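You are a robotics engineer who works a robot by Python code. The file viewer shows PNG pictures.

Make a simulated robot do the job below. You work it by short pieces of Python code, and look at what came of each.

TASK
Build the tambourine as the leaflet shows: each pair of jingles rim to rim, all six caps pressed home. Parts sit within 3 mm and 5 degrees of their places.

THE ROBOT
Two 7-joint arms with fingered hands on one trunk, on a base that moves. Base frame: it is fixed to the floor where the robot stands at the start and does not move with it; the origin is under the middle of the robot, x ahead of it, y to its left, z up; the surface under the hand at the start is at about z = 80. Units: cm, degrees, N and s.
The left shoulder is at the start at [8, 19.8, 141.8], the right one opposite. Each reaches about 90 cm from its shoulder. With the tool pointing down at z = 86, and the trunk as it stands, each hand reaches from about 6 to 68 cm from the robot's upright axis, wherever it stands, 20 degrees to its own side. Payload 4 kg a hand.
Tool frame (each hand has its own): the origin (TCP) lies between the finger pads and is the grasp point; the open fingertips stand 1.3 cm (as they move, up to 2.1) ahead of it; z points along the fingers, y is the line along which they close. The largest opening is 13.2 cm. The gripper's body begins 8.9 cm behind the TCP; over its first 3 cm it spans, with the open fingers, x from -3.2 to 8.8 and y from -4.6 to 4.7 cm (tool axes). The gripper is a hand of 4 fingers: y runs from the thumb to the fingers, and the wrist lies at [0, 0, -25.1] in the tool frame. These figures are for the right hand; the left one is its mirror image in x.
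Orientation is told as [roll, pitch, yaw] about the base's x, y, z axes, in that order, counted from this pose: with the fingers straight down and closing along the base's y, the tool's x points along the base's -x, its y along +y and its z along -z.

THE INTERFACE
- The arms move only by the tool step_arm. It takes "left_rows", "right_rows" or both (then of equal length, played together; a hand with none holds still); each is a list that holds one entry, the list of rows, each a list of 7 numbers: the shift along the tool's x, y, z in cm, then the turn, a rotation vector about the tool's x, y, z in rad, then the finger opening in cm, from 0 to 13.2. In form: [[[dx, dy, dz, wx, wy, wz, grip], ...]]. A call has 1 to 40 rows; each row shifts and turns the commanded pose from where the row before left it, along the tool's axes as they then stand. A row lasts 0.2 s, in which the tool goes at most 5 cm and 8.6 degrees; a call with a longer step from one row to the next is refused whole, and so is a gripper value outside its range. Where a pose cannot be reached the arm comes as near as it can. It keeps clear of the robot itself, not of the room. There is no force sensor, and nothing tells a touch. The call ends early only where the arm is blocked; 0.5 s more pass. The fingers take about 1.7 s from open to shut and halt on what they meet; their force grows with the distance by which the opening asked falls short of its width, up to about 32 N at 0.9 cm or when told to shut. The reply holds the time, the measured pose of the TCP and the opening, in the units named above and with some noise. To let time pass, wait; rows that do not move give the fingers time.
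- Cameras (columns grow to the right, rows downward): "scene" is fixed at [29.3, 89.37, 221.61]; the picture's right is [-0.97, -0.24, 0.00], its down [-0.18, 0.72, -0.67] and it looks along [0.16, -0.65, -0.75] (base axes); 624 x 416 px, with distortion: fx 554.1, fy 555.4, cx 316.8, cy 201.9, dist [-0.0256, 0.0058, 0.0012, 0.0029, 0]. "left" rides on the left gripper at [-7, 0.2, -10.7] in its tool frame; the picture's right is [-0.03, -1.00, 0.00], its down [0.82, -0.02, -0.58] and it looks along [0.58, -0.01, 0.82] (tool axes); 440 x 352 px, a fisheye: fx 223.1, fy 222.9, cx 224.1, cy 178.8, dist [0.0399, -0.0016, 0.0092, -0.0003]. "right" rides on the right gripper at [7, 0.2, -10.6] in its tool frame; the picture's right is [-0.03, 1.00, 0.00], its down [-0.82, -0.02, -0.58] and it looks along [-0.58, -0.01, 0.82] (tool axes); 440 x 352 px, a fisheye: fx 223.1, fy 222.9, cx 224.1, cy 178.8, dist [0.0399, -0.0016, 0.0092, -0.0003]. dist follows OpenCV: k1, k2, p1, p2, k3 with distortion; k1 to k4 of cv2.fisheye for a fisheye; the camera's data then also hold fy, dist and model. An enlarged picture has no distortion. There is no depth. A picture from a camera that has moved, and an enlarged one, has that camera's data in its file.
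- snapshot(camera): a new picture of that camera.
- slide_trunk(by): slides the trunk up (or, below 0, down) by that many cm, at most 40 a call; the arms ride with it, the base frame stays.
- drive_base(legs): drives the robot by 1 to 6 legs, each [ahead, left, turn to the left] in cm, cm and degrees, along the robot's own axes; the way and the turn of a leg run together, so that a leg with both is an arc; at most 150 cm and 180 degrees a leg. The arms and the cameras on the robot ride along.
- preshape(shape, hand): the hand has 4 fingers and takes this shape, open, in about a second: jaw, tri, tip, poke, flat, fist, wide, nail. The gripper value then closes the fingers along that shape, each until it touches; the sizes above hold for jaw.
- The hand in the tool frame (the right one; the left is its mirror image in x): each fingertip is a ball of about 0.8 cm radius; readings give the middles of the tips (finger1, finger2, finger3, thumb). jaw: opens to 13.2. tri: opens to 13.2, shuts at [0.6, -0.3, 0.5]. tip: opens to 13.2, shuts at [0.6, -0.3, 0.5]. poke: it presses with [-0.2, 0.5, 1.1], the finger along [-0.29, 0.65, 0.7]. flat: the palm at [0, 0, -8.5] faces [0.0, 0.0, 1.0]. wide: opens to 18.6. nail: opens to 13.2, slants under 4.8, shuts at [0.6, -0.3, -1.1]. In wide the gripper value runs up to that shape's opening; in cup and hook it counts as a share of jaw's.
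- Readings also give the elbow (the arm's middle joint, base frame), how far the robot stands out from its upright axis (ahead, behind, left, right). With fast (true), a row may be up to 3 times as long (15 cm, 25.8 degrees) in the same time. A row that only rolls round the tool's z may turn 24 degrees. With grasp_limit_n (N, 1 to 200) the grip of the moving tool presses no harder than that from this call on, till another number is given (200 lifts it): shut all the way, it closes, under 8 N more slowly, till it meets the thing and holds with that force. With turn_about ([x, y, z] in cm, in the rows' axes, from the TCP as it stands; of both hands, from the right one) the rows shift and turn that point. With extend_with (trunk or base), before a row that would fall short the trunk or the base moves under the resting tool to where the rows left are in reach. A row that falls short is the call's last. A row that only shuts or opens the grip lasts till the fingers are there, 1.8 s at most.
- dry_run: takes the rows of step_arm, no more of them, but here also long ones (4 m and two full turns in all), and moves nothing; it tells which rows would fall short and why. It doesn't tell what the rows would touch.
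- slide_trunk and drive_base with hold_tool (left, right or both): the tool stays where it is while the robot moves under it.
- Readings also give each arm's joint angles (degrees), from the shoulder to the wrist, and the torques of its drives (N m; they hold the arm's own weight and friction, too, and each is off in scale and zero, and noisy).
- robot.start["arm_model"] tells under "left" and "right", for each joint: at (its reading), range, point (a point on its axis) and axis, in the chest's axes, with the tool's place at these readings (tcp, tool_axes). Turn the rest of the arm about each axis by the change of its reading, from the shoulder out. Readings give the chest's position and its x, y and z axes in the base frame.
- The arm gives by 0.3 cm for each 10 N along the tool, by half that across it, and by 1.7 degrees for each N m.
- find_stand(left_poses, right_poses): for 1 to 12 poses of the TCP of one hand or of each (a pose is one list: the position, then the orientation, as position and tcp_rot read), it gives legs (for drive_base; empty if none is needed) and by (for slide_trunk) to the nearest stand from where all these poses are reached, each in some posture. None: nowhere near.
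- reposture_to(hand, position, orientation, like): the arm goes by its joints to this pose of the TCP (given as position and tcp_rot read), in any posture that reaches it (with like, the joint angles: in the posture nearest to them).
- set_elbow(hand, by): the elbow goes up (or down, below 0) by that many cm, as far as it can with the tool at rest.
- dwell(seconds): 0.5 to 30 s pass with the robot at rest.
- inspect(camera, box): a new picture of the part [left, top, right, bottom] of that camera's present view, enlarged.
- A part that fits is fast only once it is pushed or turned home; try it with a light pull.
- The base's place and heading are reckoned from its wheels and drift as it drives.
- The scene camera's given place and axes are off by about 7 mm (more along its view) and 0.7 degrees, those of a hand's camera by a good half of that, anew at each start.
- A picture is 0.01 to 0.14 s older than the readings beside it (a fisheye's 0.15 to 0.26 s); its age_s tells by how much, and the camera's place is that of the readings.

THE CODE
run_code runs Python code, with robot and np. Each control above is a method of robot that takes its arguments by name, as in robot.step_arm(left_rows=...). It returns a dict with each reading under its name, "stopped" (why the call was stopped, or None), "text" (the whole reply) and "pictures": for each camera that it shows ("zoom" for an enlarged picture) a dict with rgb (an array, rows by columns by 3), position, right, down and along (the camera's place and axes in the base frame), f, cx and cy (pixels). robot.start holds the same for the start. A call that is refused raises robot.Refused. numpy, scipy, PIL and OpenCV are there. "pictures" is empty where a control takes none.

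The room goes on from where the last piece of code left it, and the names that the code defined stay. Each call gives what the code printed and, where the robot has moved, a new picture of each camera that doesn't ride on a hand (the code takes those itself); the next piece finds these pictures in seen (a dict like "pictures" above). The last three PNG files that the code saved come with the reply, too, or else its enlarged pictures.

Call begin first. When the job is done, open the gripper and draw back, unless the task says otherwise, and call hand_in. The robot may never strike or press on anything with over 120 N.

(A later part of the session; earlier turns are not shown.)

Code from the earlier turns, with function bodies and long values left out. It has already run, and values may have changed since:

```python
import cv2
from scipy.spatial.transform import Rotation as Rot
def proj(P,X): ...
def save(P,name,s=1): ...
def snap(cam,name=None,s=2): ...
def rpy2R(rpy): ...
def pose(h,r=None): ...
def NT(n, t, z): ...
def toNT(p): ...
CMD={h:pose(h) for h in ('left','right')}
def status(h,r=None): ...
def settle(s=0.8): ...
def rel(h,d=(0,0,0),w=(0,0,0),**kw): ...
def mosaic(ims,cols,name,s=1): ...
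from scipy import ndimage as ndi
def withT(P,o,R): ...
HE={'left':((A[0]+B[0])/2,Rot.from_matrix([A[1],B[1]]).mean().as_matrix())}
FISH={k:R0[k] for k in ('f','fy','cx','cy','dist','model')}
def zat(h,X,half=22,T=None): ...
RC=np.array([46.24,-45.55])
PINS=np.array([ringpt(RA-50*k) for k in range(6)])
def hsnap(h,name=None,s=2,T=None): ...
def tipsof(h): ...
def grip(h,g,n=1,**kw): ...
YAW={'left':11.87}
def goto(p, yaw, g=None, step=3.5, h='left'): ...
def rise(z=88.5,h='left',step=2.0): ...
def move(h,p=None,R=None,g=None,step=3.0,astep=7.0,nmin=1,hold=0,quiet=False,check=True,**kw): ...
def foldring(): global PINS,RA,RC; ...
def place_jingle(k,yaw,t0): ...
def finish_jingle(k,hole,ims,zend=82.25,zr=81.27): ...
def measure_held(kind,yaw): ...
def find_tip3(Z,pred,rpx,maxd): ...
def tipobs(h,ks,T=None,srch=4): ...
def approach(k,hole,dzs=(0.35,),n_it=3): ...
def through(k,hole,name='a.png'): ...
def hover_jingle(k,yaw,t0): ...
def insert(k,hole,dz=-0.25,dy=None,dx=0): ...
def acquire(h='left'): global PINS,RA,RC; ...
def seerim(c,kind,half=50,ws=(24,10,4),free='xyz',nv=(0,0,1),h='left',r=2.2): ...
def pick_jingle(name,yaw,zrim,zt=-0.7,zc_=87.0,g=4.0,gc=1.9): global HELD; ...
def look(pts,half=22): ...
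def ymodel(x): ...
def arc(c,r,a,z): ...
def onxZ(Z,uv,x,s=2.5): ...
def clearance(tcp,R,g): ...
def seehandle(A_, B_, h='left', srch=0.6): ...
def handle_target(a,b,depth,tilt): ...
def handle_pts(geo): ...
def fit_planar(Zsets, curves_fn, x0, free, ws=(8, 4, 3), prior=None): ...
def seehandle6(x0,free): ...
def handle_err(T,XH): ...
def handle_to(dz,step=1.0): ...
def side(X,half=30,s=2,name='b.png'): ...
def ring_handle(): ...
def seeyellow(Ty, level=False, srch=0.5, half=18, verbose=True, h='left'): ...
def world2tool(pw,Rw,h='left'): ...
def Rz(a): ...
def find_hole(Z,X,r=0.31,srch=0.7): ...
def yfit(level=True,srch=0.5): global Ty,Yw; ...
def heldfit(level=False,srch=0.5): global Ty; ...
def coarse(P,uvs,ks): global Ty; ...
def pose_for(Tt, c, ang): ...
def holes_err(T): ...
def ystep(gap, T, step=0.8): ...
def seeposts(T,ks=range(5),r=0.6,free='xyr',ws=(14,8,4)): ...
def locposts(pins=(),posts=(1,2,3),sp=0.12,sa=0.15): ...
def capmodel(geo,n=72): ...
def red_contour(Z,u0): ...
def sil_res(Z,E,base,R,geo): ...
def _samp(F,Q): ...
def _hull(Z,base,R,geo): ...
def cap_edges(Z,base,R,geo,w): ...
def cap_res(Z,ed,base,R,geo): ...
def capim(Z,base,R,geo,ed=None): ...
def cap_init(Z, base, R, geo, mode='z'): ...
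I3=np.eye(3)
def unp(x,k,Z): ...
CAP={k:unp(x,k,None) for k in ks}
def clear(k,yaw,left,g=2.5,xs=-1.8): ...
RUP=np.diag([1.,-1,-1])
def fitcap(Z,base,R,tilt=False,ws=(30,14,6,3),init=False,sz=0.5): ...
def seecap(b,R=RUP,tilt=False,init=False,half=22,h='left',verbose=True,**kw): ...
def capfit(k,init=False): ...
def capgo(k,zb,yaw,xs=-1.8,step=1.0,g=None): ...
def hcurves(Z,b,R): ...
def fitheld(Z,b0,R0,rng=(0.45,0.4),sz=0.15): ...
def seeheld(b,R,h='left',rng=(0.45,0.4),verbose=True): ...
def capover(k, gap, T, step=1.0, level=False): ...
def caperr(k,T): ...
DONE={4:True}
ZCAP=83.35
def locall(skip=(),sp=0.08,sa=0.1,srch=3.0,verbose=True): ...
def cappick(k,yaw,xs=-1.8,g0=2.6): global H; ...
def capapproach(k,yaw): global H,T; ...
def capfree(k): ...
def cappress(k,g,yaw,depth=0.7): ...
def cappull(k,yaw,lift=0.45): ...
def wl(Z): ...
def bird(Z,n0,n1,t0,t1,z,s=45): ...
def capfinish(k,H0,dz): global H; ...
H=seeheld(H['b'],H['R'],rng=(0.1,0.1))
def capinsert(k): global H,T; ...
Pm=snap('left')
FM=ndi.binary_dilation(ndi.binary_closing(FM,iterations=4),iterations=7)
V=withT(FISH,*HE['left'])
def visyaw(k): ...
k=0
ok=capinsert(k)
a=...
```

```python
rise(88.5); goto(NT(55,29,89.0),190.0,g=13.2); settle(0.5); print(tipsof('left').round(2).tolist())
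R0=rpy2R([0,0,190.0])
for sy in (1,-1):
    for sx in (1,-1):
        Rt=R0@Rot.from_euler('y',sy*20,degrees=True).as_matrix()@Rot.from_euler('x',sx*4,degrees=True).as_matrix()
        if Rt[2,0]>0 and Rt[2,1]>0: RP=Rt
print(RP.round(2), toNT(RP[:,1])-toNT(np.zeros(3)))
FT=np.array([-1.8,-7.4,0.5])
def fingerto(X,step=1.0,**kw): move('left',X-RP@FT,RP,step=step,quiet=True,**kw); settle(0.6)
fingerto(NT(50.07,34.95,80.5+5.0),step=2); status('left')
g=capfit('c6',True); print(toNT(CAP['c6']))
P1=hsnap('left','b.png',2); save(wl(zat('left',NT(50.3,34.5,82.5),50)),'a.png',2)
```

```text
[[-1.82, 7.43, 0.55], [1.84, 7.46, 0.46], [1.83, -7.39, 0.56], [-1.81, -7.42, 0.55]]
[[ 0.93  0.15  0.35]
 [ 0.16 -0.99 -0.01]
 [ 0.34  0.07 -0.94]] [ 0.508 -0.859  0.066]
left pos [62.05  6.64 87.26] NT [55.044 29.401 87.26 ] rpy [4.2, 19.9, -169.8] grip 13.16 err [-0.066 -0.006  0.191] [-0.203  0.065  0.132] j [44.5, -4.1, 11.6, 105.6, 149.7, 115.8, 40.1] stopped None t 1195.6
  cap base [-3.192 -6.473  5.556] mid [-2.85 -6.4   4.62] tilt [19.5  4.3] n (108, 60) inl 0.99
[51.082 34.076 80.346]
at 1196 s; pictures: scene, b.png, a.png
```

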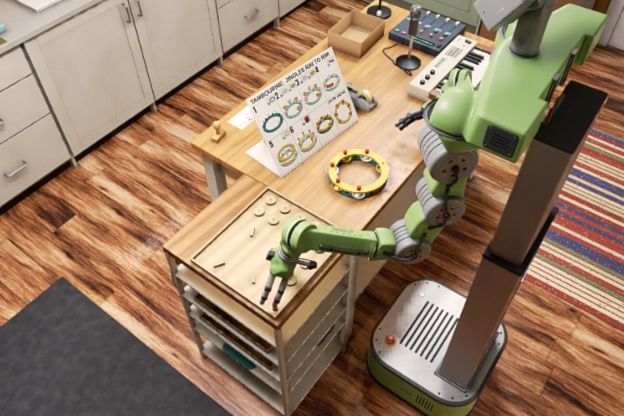

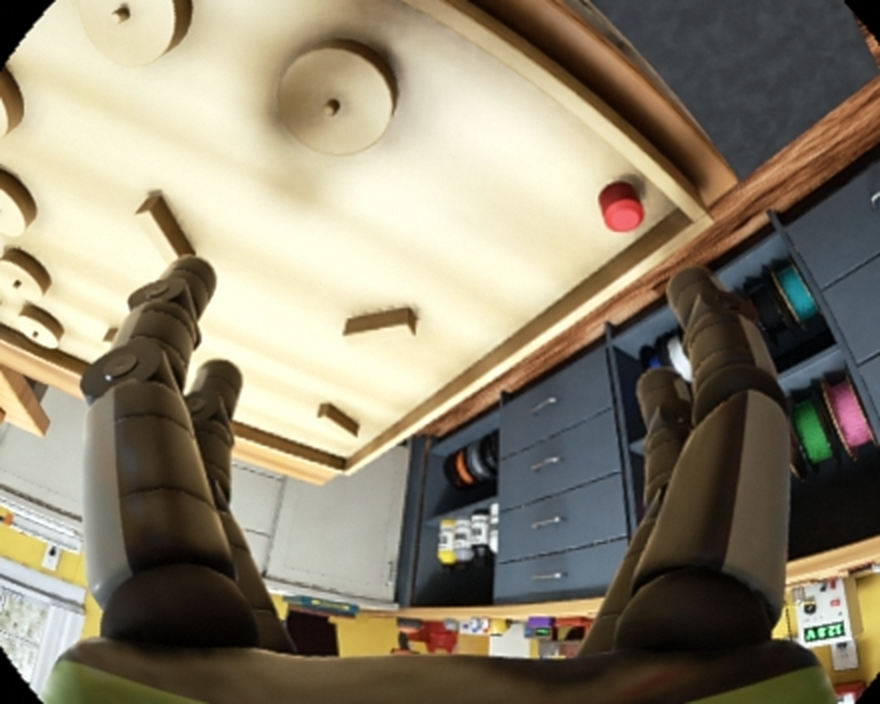

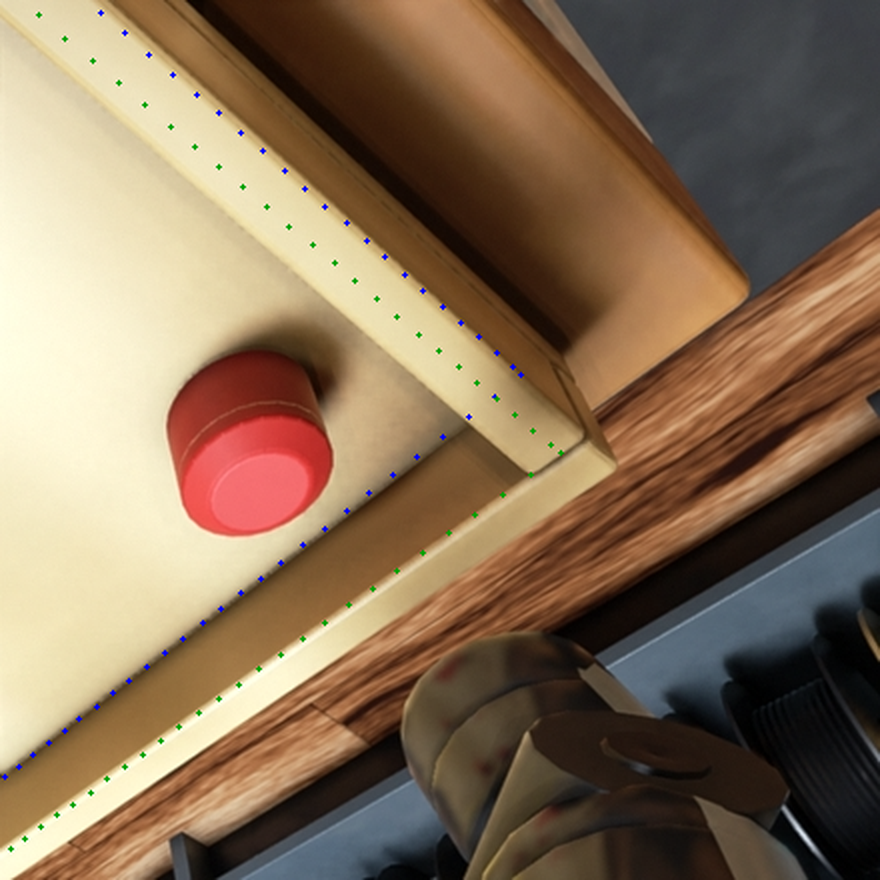

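```python
Zw=zat('left',NT(50.3,34.5,81.5),45); c=toNT(CAP['c6'])
im=cv2.resize(Zw['rgb'],None,fx=2,fy=2,interpolation=cv2.INTER_CUBIC)
for z,col in ((0,(0,0,255)),(1.2,(0,160,0)),(1.5,(255,0,255))):
    for pts in ([NT(c[0]-1.7,c[1]+t,c[2]+z) for t in np.arange(-5,2.15,0.3)],[NT(c[0]+n,c[1]+2.15,c[2]+z) for n in np.arange(-1.7,6,0.3)]):
        for u in proj(Zw,np.array(pts))*2+0.5: cv2.circle(im,(int(round(u[0])),int(round(u[1]))),2,col,-1)
p,R=CMD['left']; u=proj(Zw,p+R@FT)*2; cv2.circle(im,(int(u[0]),int(u[1])),4,(255,255,255),-1)
save(im,'a.png',1)
```

```text
at 1196 s; pictures: a.png
```

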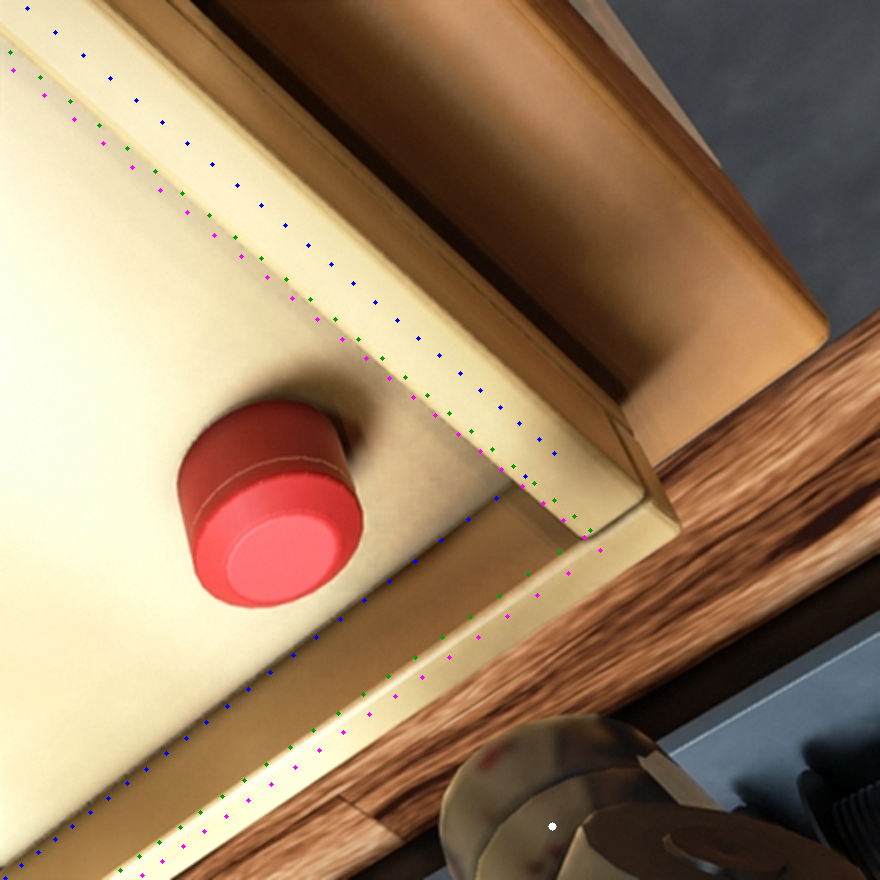

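```python
def dNT(n,t,z): return NT(n,t,z)-NT(0,0,0)
def frel():
    p,R=CMD['left']; return toNT(p+R@FT)-toNT(CAP['c6'])
gs=[]
for h_ in (3.2,2.3,1.82):
    fingerto(CAP['c6']+dNT(-0.78,1.12,h_),step=0.5); gs.append(capfit('c6')); print('finger-cap',frel(),'cap',toNT(CAP['c6']),'arm',pose('left')[0]-CMD['left'][0])
mosaic([g['im'] for g in gs],3,'a.png',1.2); save(zat('left',CAP['c6']+dNT(-0.5,0.7,1.3),35)['rgb'],'b.png',1.6)
```

```text
cap base [-2.869 -6.215  3.619] mid [-2.53 -6.14  2.68] tilt [19.5  4.2] n (106, 54) inl 1.0
finger-cap [-0.768  1.17   3.212] cap [51.07  34.026 80.334] arm [-0.023  0.082  0.295]
  cap base [-2.477 -6.195  2.726] mid [-2.14 -6.12  1.79] tilt [19.5  4.2] n (105, 50) inl 0.95
finger-cap [-0.799  1.101  2.239] cap [51.089 34.045 80.395] arm [-0.064 -0.056  0.137]
  cap base [-2.366 -6.179  2.316] mid [-2.03 -6.11  1.38] tilt [19.5  4.2] n (104, 49) inl 0.93
finger-cap [-0.762  1.11   1.816] cap [51.072 34.055 80.399] arm [-0.109 -0.016  0.126]
at 1200 s; pictures: scene, a.png, b.png
```

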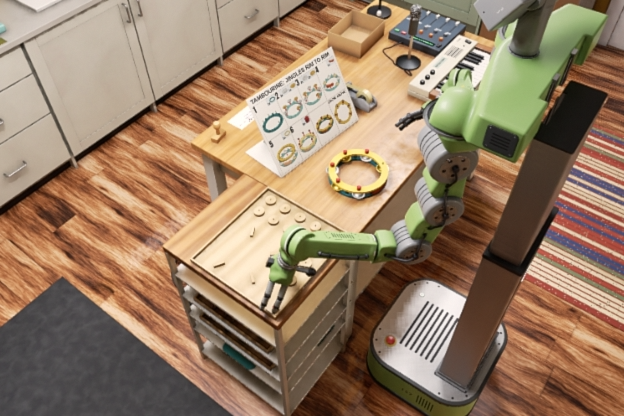

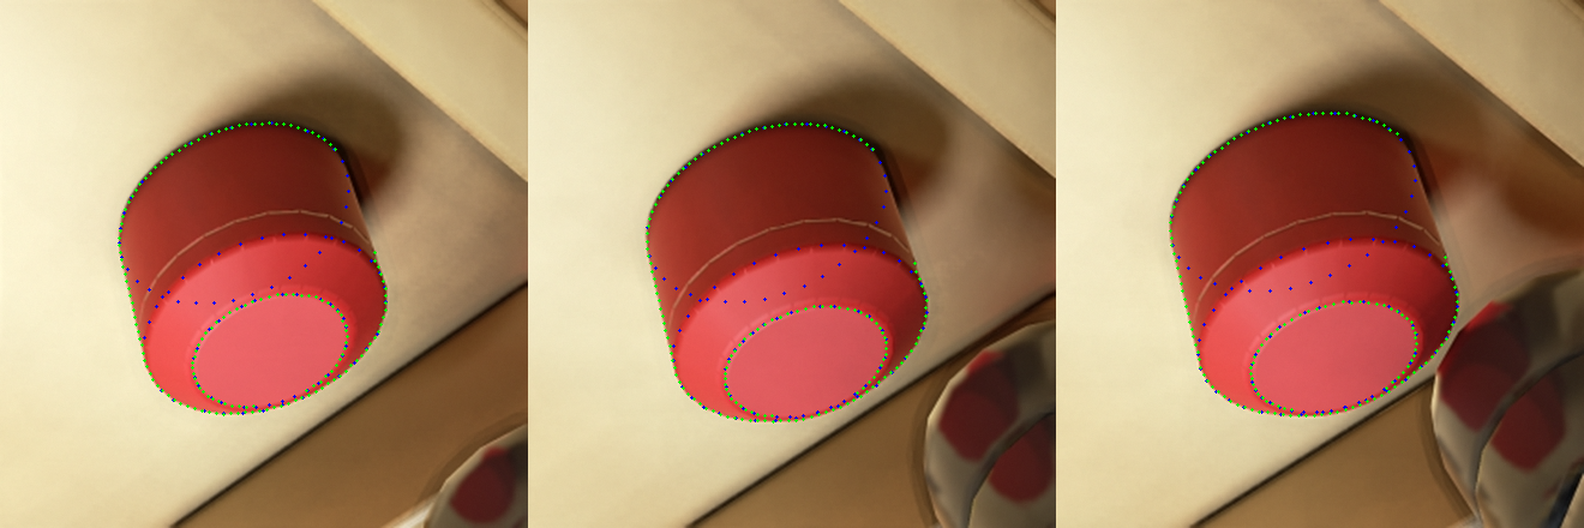

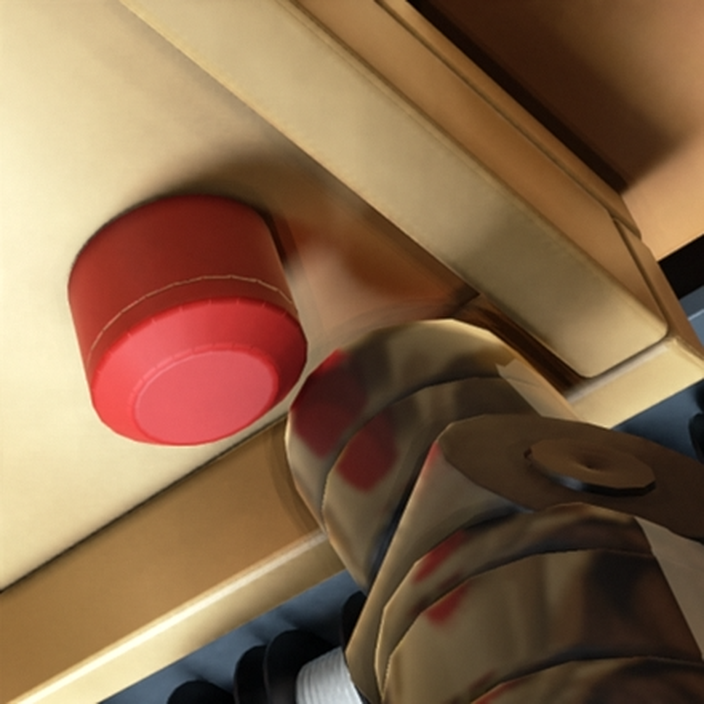

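```python
def cappush(d,dz=0,step=0.1):
    r_=frel(); u=-r_[:2]/np.linalg.norm(r_[:2]); v=dNT(u[0]*d,u[1]*d,0)
    p,R=CMD['left']; b0=R.T@(CAP['c6']-p)
    rel('left',v+[0,0,dz],step=step,quiet=True); settle(0.6)
    p,R=CMD['left']; g=seecap(b0,R.T,tilt=True); CAP['c6']=p+R@g['b']
    print('world tilt',np.degrees((R@g['R'])[:2,2]).round(1),'finger-cap',frel(),'cap',toNT(CAP['c6']),'arm',pose('left')[0]-CMD['left'][0]); return g
rel('left',[0,0,-0.08],quiet=True)
gs=[cappush(0.35),cappush(0.35)]
mosaic([g['im'] for g in gs],2,'a.png',1.3)
```

```text
cap base [-2.403 -6.131  2.191] mid [-2.06 -6.06  1.25] tilt [19.5  4.2] n (102, 48) inl 0.92
world tilt [-0.  -0.4] finger-cap [-0.717  1.184  1.708] cap [51.224 33.692 80.427] arm [ 0.026 -0.094  0.086]
  cap base [-2.381 -6.175  2.257] mid [-2.04 -6.1   1.32] tilt [19.5  4.2] n (102, 48) inl 0.93
world tilt [-0.  -0.4] finger-cap [-0.733  1.127  1.765] cap [51.422 33.45  80.37 ] arm [-0.02  -0.099  0.186]
at 1204 s; pictures: scene, a.png
```

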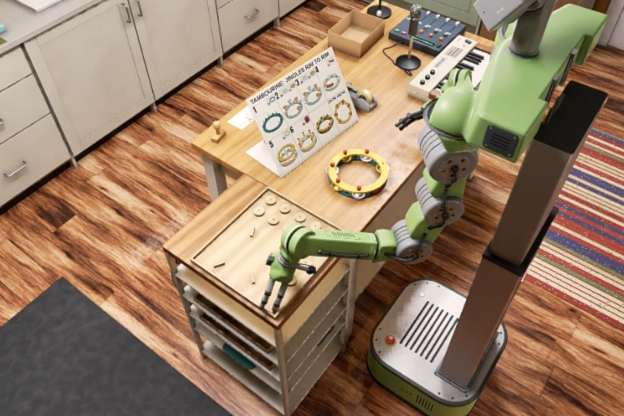

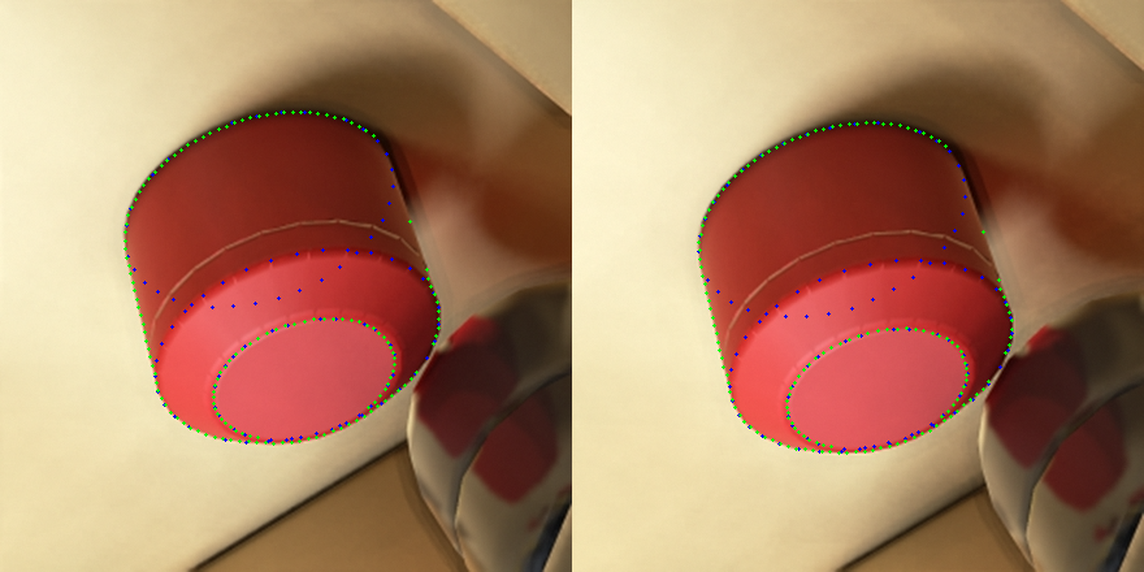

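```python
gs=[]
for i in range(4):
    g=cappush(0.6,step=0.15); gs.append(g)
    if np.degrees(np.arccos((CMD['left'][1]@g['R'])[2,2]))>5: break
r_=frel(); rel('left',dNT(r_[0]*0.25,r_[1]*0.25,0.2),quiet=True); rel('left',[0,0,4.0],step=1.0,quiet=True); settle(0.5)
g=capfit('c6'); print(toNT(CAP['c6'])); mosaic([gs[-1]['im'],g['im']],2,'a.png',1.3)
print(' '.join('%d:%.2f'%(y,clear('c6',y,['c6'],2.5)) for y in np.arange(100,235,10)))
```

```text
cap base [-2.506 -6.25   2.275] mid [-2.17 -6.18  1.34] tilt [19.5  4.1] n (99, 48) inl 0.93
world tilt [-0.  -0.4] finger-cap [-0.601  1.123  1.83 ] cap [51.617 32.951 80.305] arm [-0.045  0.02   0.206]
  cap base [-2.509 -6.185  2.2  ] mid [-2.17 -6.11  1.26] tilt [19.5  4.1] n (102, 48) inl 0.93
world tilt [-0.  -0.4] finger-cap [-0.607  1.189  1.756] cap [51.906 32.356 80.378] arm [-0.07   0.067  0.226]
  cap base [-2.549 -6.229  2.224] mid [-2.21 -6.16  1.29] tilt [19.5  4.1] n (107, 48) inl 0.93
world tilt [-0.  -0.4] finger-cap [-0.561  1.169  1.796] cap [52.133 31.842 80.339] arm [-0.132 -0.166  0.066]
  cap base [-2.557 -6.214  2.221] mid [-2.22 -6.14  1.28] tilt [19.5  4.1] n (111, 48) inl 0.94
world tilt [ 0.  -0.4] finger-cap [-0.561  1.186  1.795] cap [52.393 31.284 80.34 ] arm [-0.02  -0.077  0.306]
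  cap base [-4.022 -6.228  6.142] mid [-3.68 -6.15  5.21] tilt [19.5  4.2] n (107, 60) inl 0.99
[52.358 31.34  80.363]
100:0.28 110:0.19 120:0.42 130:0.90 140:1.47 150:1.37 160:1.22 170:0.65 180:0.18 190:-0.18 200:-0.41 210:-0.52 220:-0.49 230:-0.32
at 1213 s; pictures: scene, a.png
```

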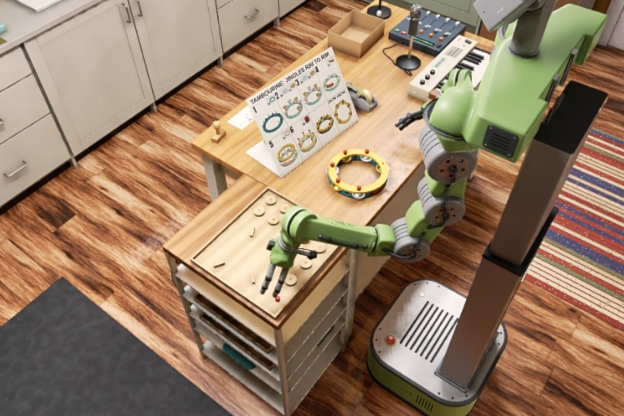

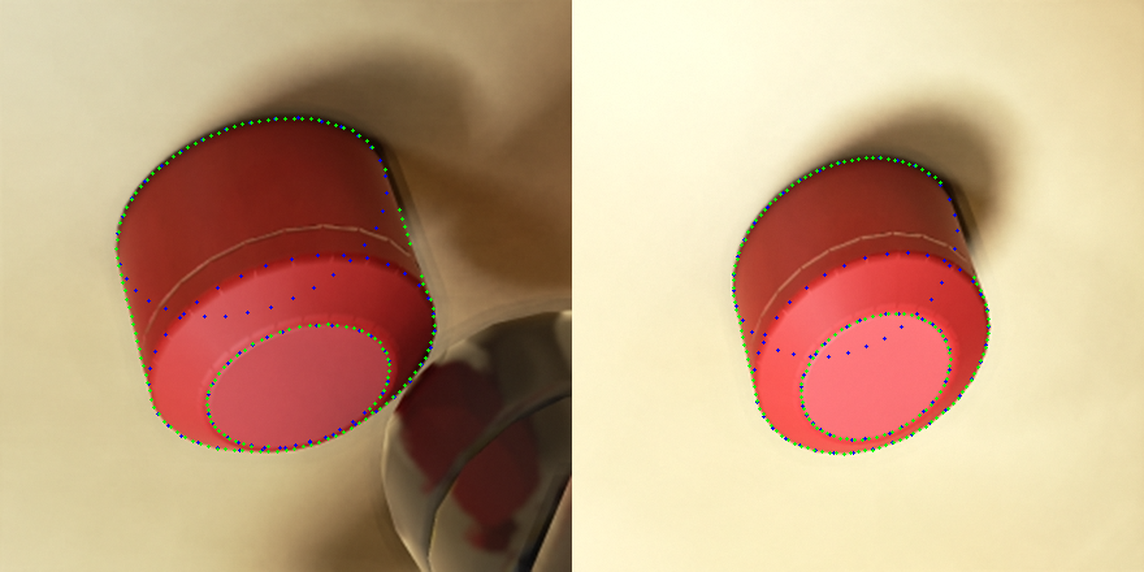

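```python
rise(89.5); move('left',None,190.0,quiet=True); YAW['left']=190.0
cappick('c6',148,g0=2.6)
assert H['inl']>0.7
k=5; capapproach(k,170)
```

```text
cap base [-1.843  0.022  6.459] mid [-1.83  0.03  5.46] tilt [0.7 0.2] n (101, 60) inl 0.99
  cap base [-1.84   0.063  3.403] mid [-1.83  0.07  2.4 ] tilt [0.6 0.2] n (99, 60) inl 1.0
  cap base [-1.811  0.026  2.276] mid [-1.8   0.03  1.28] tilt [0.7 0. ] n (97, 60) inl 1.0
  cap base [-1.741  0.024  1.536] mid [-1.73  0.02  0.54] tilt [ 0.3 -0.1] n (100, 47) inl 0.98
  held base [-1.746  0.033  1.336] tilt [-0.  -1.9] score 0.0298 inl 0.97
1.27 [[-1.85, 1.35, 0.36], [1.87, 0.72, 0.22], [1.73, -0.76, 0.27], [-1.82, -1.35, 0.45]]
  held base [-1.729  0.039  1.301] tilt [ 0.2 -2.3] score 0.03 inl 0.98
  loc [5, 'C0', 'C3'] res [0.2 0.3 0.1] dev [ 0.009 -0.141  0.183] [-0.092  0.002  0.206]
[ 0.024 -0.158  3.018]
  held base [-1.733  0.04   1.293] tilt [ 0.2 -2.4] score 0.03 inl 1.0
  loc ['C0'] res [0.1] dev [-0.01  -0.179  0.126] [-0.115  0.009  0.208]
[-0.024 -0.039  0.95 ]
Traceback (most recent call last):
  File "code190", line 4, in <module>
    k=5; capapproach(k,170)
         ~~~~~~~~~~~^^^^^^^
  File "code168", line 8, in capapproach
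    capover(k,1.0,T,level=True); H=seeheld(H['b'],H['R'],rng=(0.1,0.1)); T,ims2,n=locall(skip=[k],sp=0.1,sa=0.12); print(caperr(k,T)); assert n>=2
                                                                                                                                              ^^^^
AssertionError
at 1235 s; pictures: scene, b.png
```

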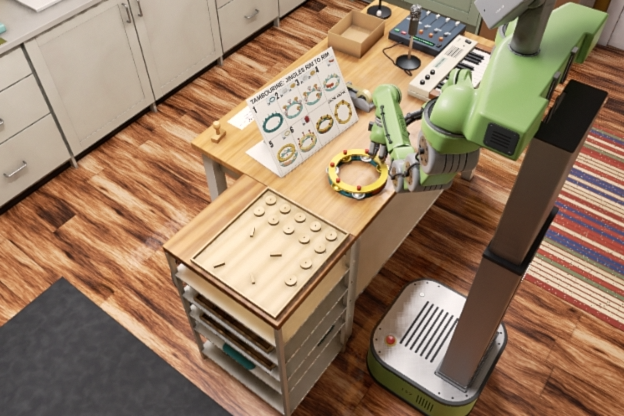

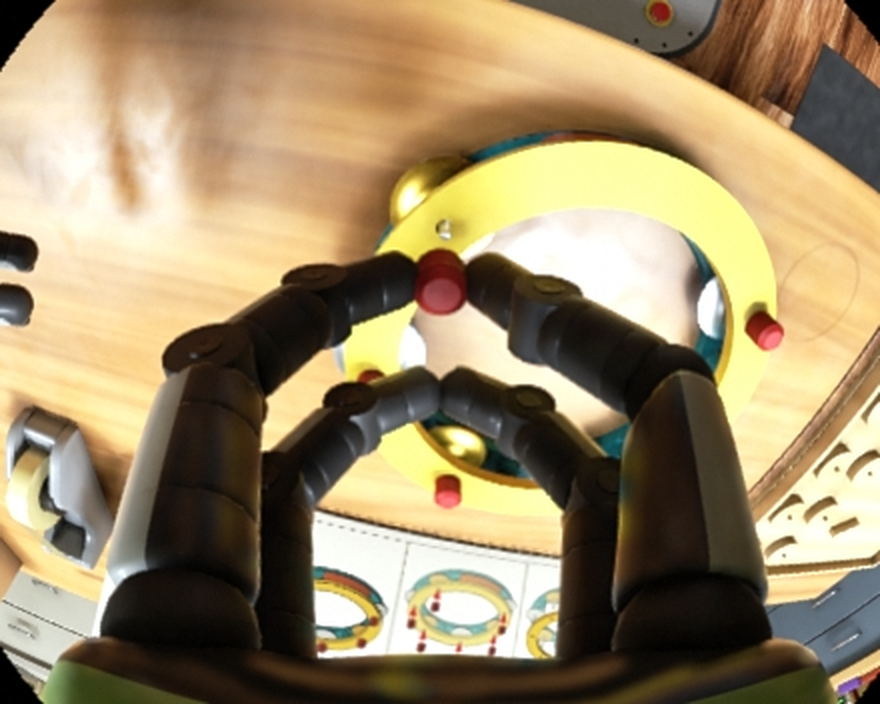

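```python
T,ims,n=locall(skip=[k]); print(caperr(k,T))
ims=[]
for j in (0,3,4):
    b=np.r_[PINS[j][:2],ZCAP]; Z=zat('left',b+[0,0,0.7],16,T)
    try: g=fitcap(Z,b,I3,ws=(20,10,5,3),sz=0.001); print(j,g['b']-b,g['n'],g['inl']); ims.append(g['im'])
    except Exception as e: ims.append(Z['rgb'])
mosaic(ims+[side(PINS[k]+[0,0,0.5],18,name=None)],4,'a.png',1.1)
```

```text
loc ['C0', 'C3'] res [0.1 0.2] dev [ 0.003 -0.16   0.098] [-0.101  0.023  0.2  ]
[-0.011 -0.02   0.923]
0 [ 0.052  0.064 -0.063] (109, 41) 0.86
3 [ 0.012 -0.003 -0.   ] (120, 35) 0.7806451612903226
4 [0. 0. 0.] (0, 0) 0
at 1235 s; pictures: a.png
```

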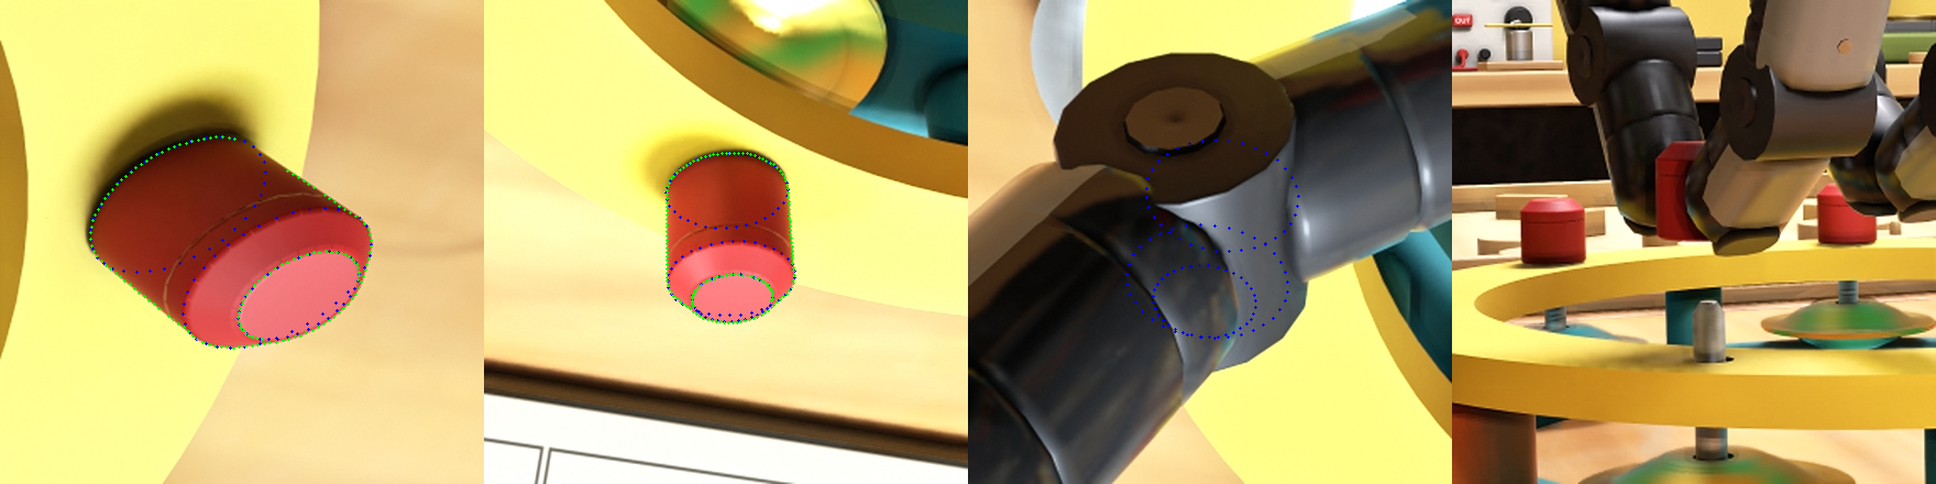

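```python
for gap in (0.35,0.2,0.15,0.25,0.15):
    capover(k,gap,T,step=0.4); H=seeheld(H['b'],H['R'],rng=(0.1,0.1),verbose=False); T,ims2,n=locall(skip=[k],srch=2.5); e=caperr(k,T); print(e)
    if gap<0.3 and np.hypot(*e[:2])<0.07 and n>=2: break
mosaic([H['im'],side(PINS[k]+[0,0,0.3],16,name=None)],2,'a.png',1.3)
ok=False
if np.hypot(*e[:2])<0.07 and n>=2:
    ok=capinsert(k); print(ok)
    if ok: g=capfree(k)
```

```text
loc ['C0'] res [0.3] dev [-0.09  -0.152  0.019] [-0.132  0.036  0.236]
[-0.102  0.003  0.278]
  loc ['C0', 'C3'] res [0.2 0.2] dev [-0.064 -0.166 -0.01 ] [-0.11   0.055  0.206]
[ 0.022 -0.012  0.177]
  held base [-1.782  0.03   1.283] tilt [ 2.8 -2. ] score 0.03 inl 0.98
turned 2.3707288849745223 slid [-0.038 -0.014  0.002] arm [ 0.048 -0.388  0.045]
  held base [-1.75   0.039  1.273] tilt [ 0.7 -2.4] score 0.03 inl 0.99
  held base [-1.794  0.012  1.214] tilt [ 1.4 -1.2] score 0.03 inl 0.88
turned 1.6524329312495134 slid [-0.05  -0.032 -0.067] arm [-0.041 -0.162  0.075]
True
  loc ['C0', 'C2', 'C3', 'C4'] res [0.1 0.2 0.2 0.3] dev [ 0.074 -0.145  0.011] [-0.112  0.046  0.189]
cap-pin [ 0.062  0.007 -0.162] (93, 60) 1.0
at 1245 s; pictures: scene, a.png, c.png
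```

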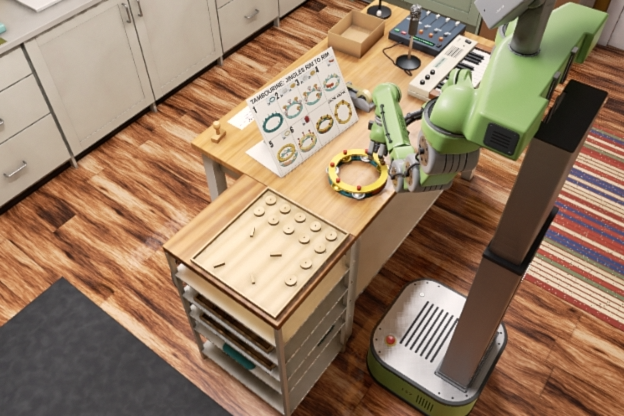

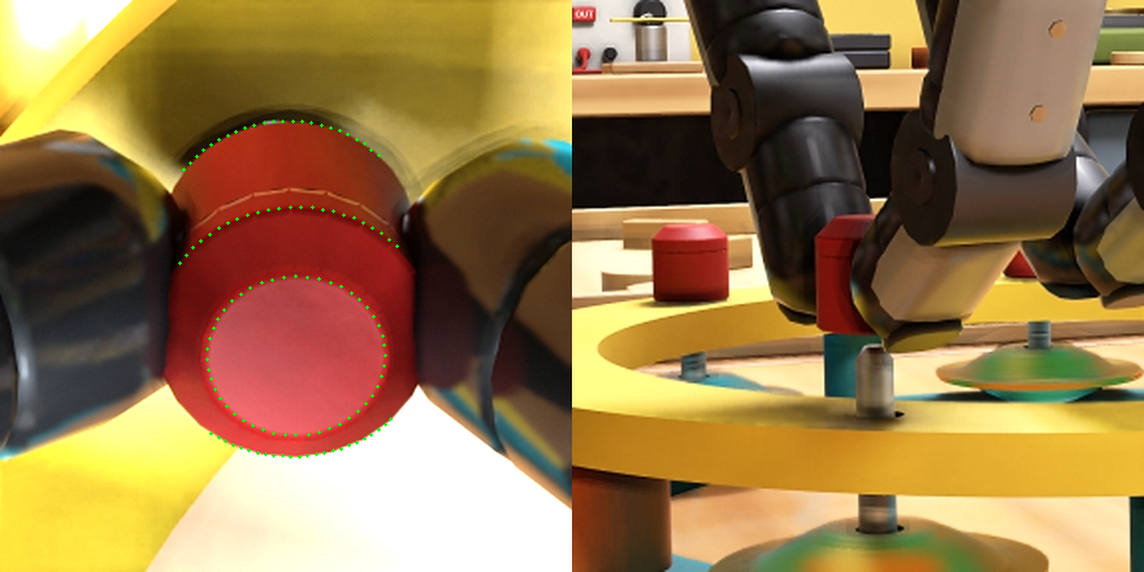

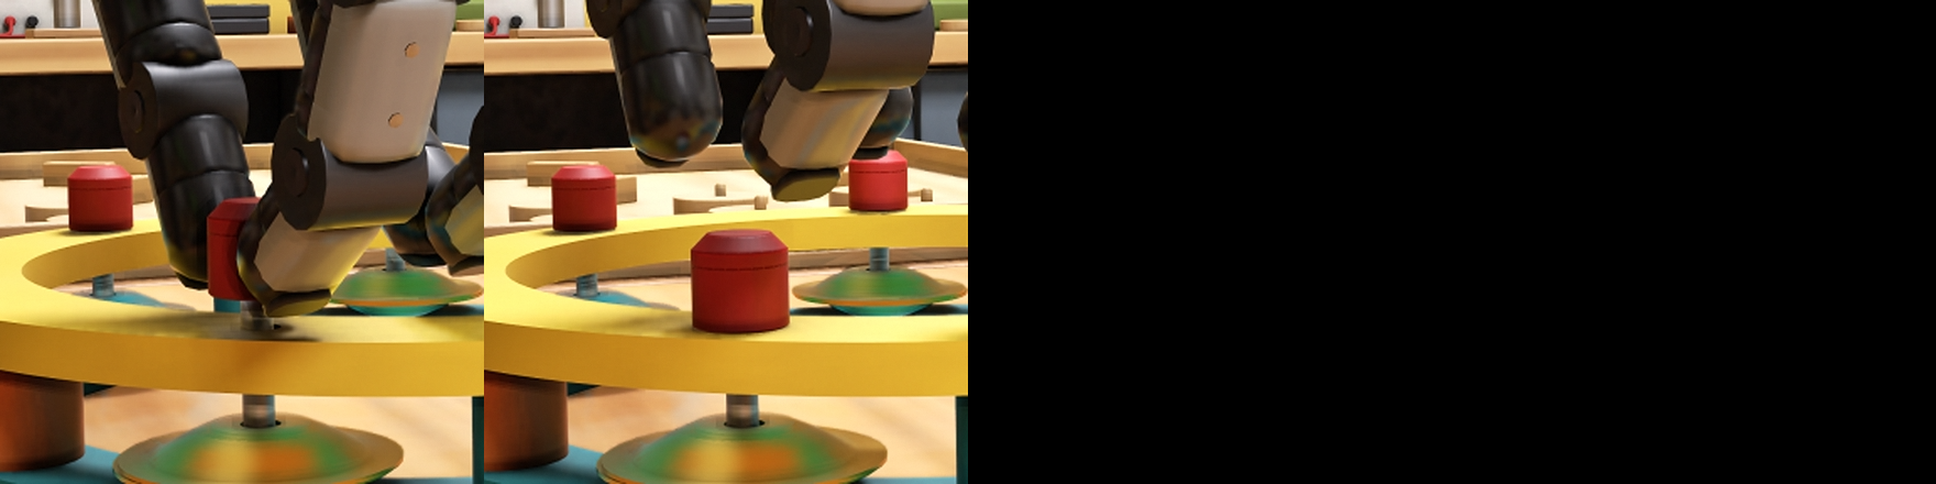

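```python
a=cappress(k,g,170,depth=0.8); a+=cappull(k,170); mosaic(a,3,'b.png',1.4)
T,ims,n=locall(sp=0.15,sa=0.2); foldring(); DONE[k]=True; YAW['left']=170
```

```text
WARNING: off command by [ 0.113 -0.418  0.941]
press give [ 0.04 -0.36  0.79] N 26
  loc ['C0', 'C2', 'C3'] res [0.3 0.2 0.4] dev [ 0.068 -0.13   0.046] [-0.062  0.06   0.144]
cap-pin [ 0.048 -0.008 -0.094] (88, 60) 0.99
  cap base [-1.798 -0.005  1.734] mid [-1.79 -0.02  0.73] tilt [ 0.6 -0.8] n (88, 60) inl 0.97
  loc ['C0', 'C5'] res [0.2 0.2] dev [ 0.02  -0.082 -0.045] [-0.048  0.057  0.016]
  ring now [ 46.852 -45.701] 101.72568334713755
at 1266 s; pictures: scene, b.png
```

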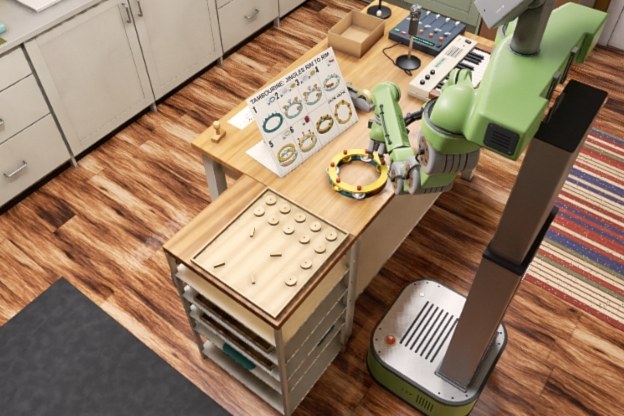

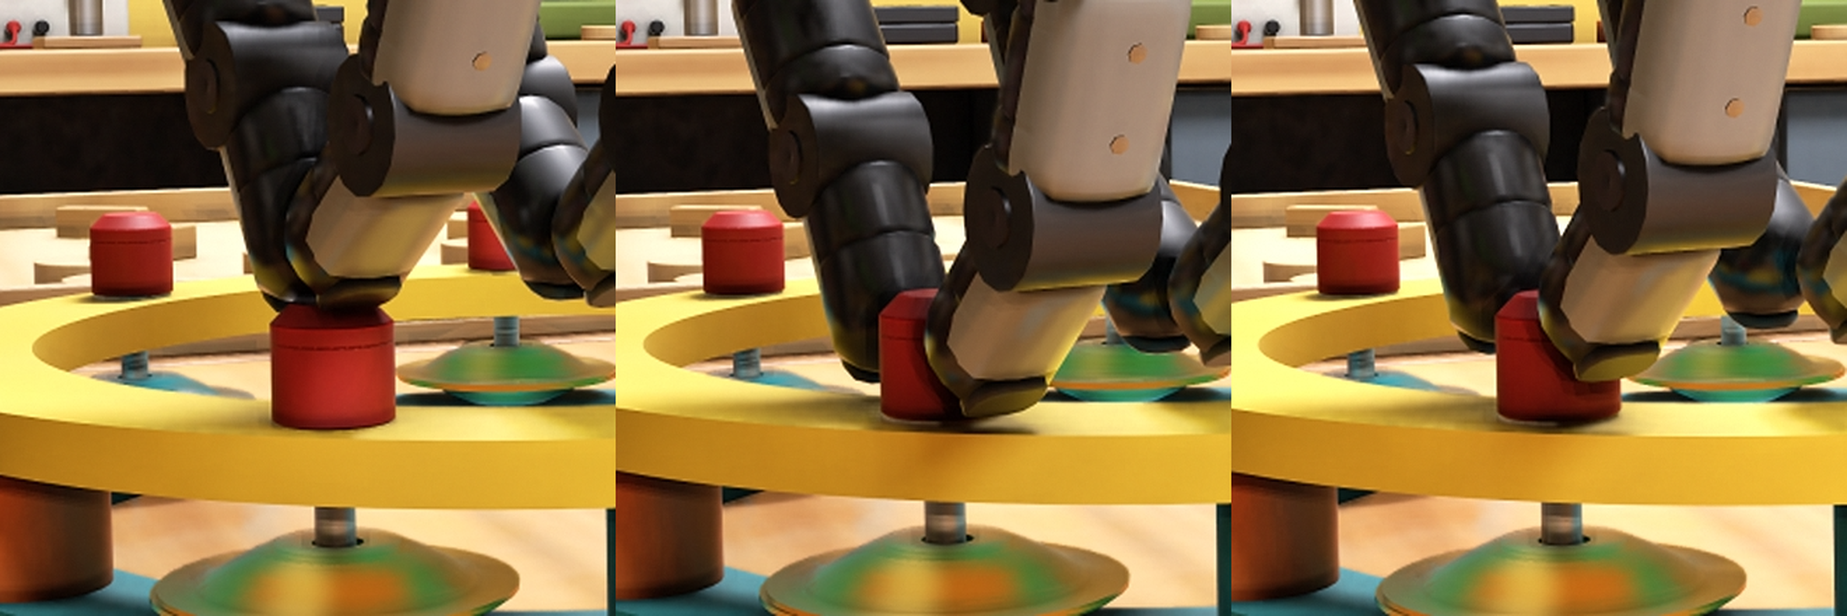

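```python
def cappull2(k,yaw,lift=0.45):
    R=rpy2R([0,0,yaw]); rise(88.0)
    goto(np.r_[PINS[k][:2],ZCAP]-R@np.array([-1.8,0,4.2]),yaw,g=2.6); settle(0.6)
    b=np.array([-1.8,0,4.2]); g=seecap(b,RUP)
    for zb in (2.3,1.56):
        t=np.array([-1.8,0,zb]); rel('left',R@(g['b']-t),step=0.5,quiet=True); settle(0.6); g=seecap(t,RUP)
    grip('left',1.9,grasp_limit_n=7); grip('left',0.8); settle(0.8); a=[side(PINS[k],16,name=None)]
    rel('left',[0,0,lift],step=0.1,quiet=True); settle(0.6); a+=[side(PINS[k],16,name=None)]
    rel('left',[0,0,-lift],step=0.1,quiet=True); settle(0.5); grip('left',2.6); settle(0.5)
    rel('left',[0,0,3.0],step=0.8,quiet=True); settle(0.5); return a
a=cappull2(5,200); a+=cappull2(3,205); mosaic(a,4,'b.png',1.1)
```

```text
cap base [-1.747 -0.103  4.269] mid [-1.74 -0.11  3.27] tilt [ 0.6 -0.3] n (92, 60) inl 0.99
  cap base [-1.728  0.117  2.432] mid [-1.72  0.11  1.43] tilt [ 0.7 -0.3] n (90, 60) inl 0.99
  cap base [-1.836 -0.026  1.549] mid [-1.83 -0.03  0.55] tilt [ 0.6 -0.2] n (93, 60) inl 0.99
  cap base [-1.784 -0.203  4.224] mid [-1.78 -0.21  3.22] tilt [ 0.4 -0.2] n (100, 60) inl 1.0
  cap base [-1.744  0.194  2.367] mid [-1.74  0.19  1.37] tilt [ 0.4 -0.2] n (96, 60) inl 1.0
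  cap base [-1.832 -0.082  1.601] mid [-1.83 -0.08  0.6 ] tilt [ 0.4 -0.1] n (99, 60) inl 1.0
at 1298 s; pictures: scene, b.png
```

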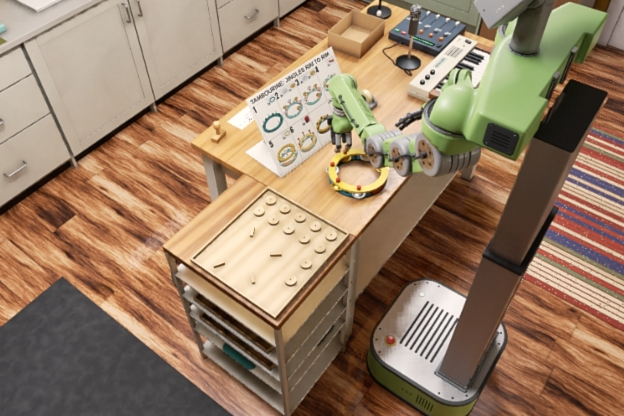

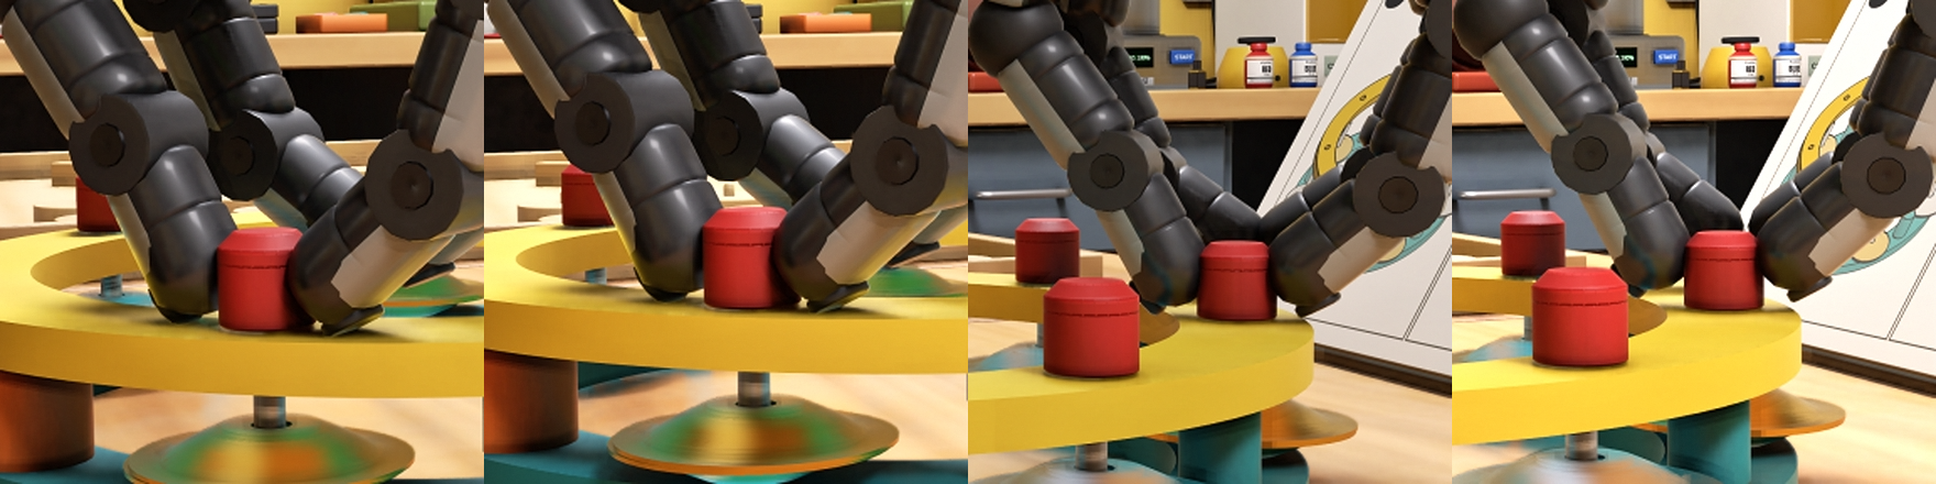

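```python
rise(92.0); goto(np.r_[RC,95.0]+dNT(1,0,0),158.0,g=13.2); settle(1.5)
P1=hsnap('left'); save(P1['rgb'][::-1,::-1].copy(),'a.png',2)
Zt=zat('left',np.r_[RC,82.5],125)
mosaic([side(PINS[j]-[0,0,1.6],24 if j in (4,5) else 18,name=None) for j in range(6)],3,'b.png',1.4)
Zl=robot.inspect(camera='right',box=[0,120,110,230])['pictures']['zoom']['rgb'][::-1,::-1]
mosaic([Zt['rgb'][::-1,::-1],Zl],2,'c.png',1.8)
```

```text
at 1303 s; pictures: scene, a.png, b.png, c.png
```

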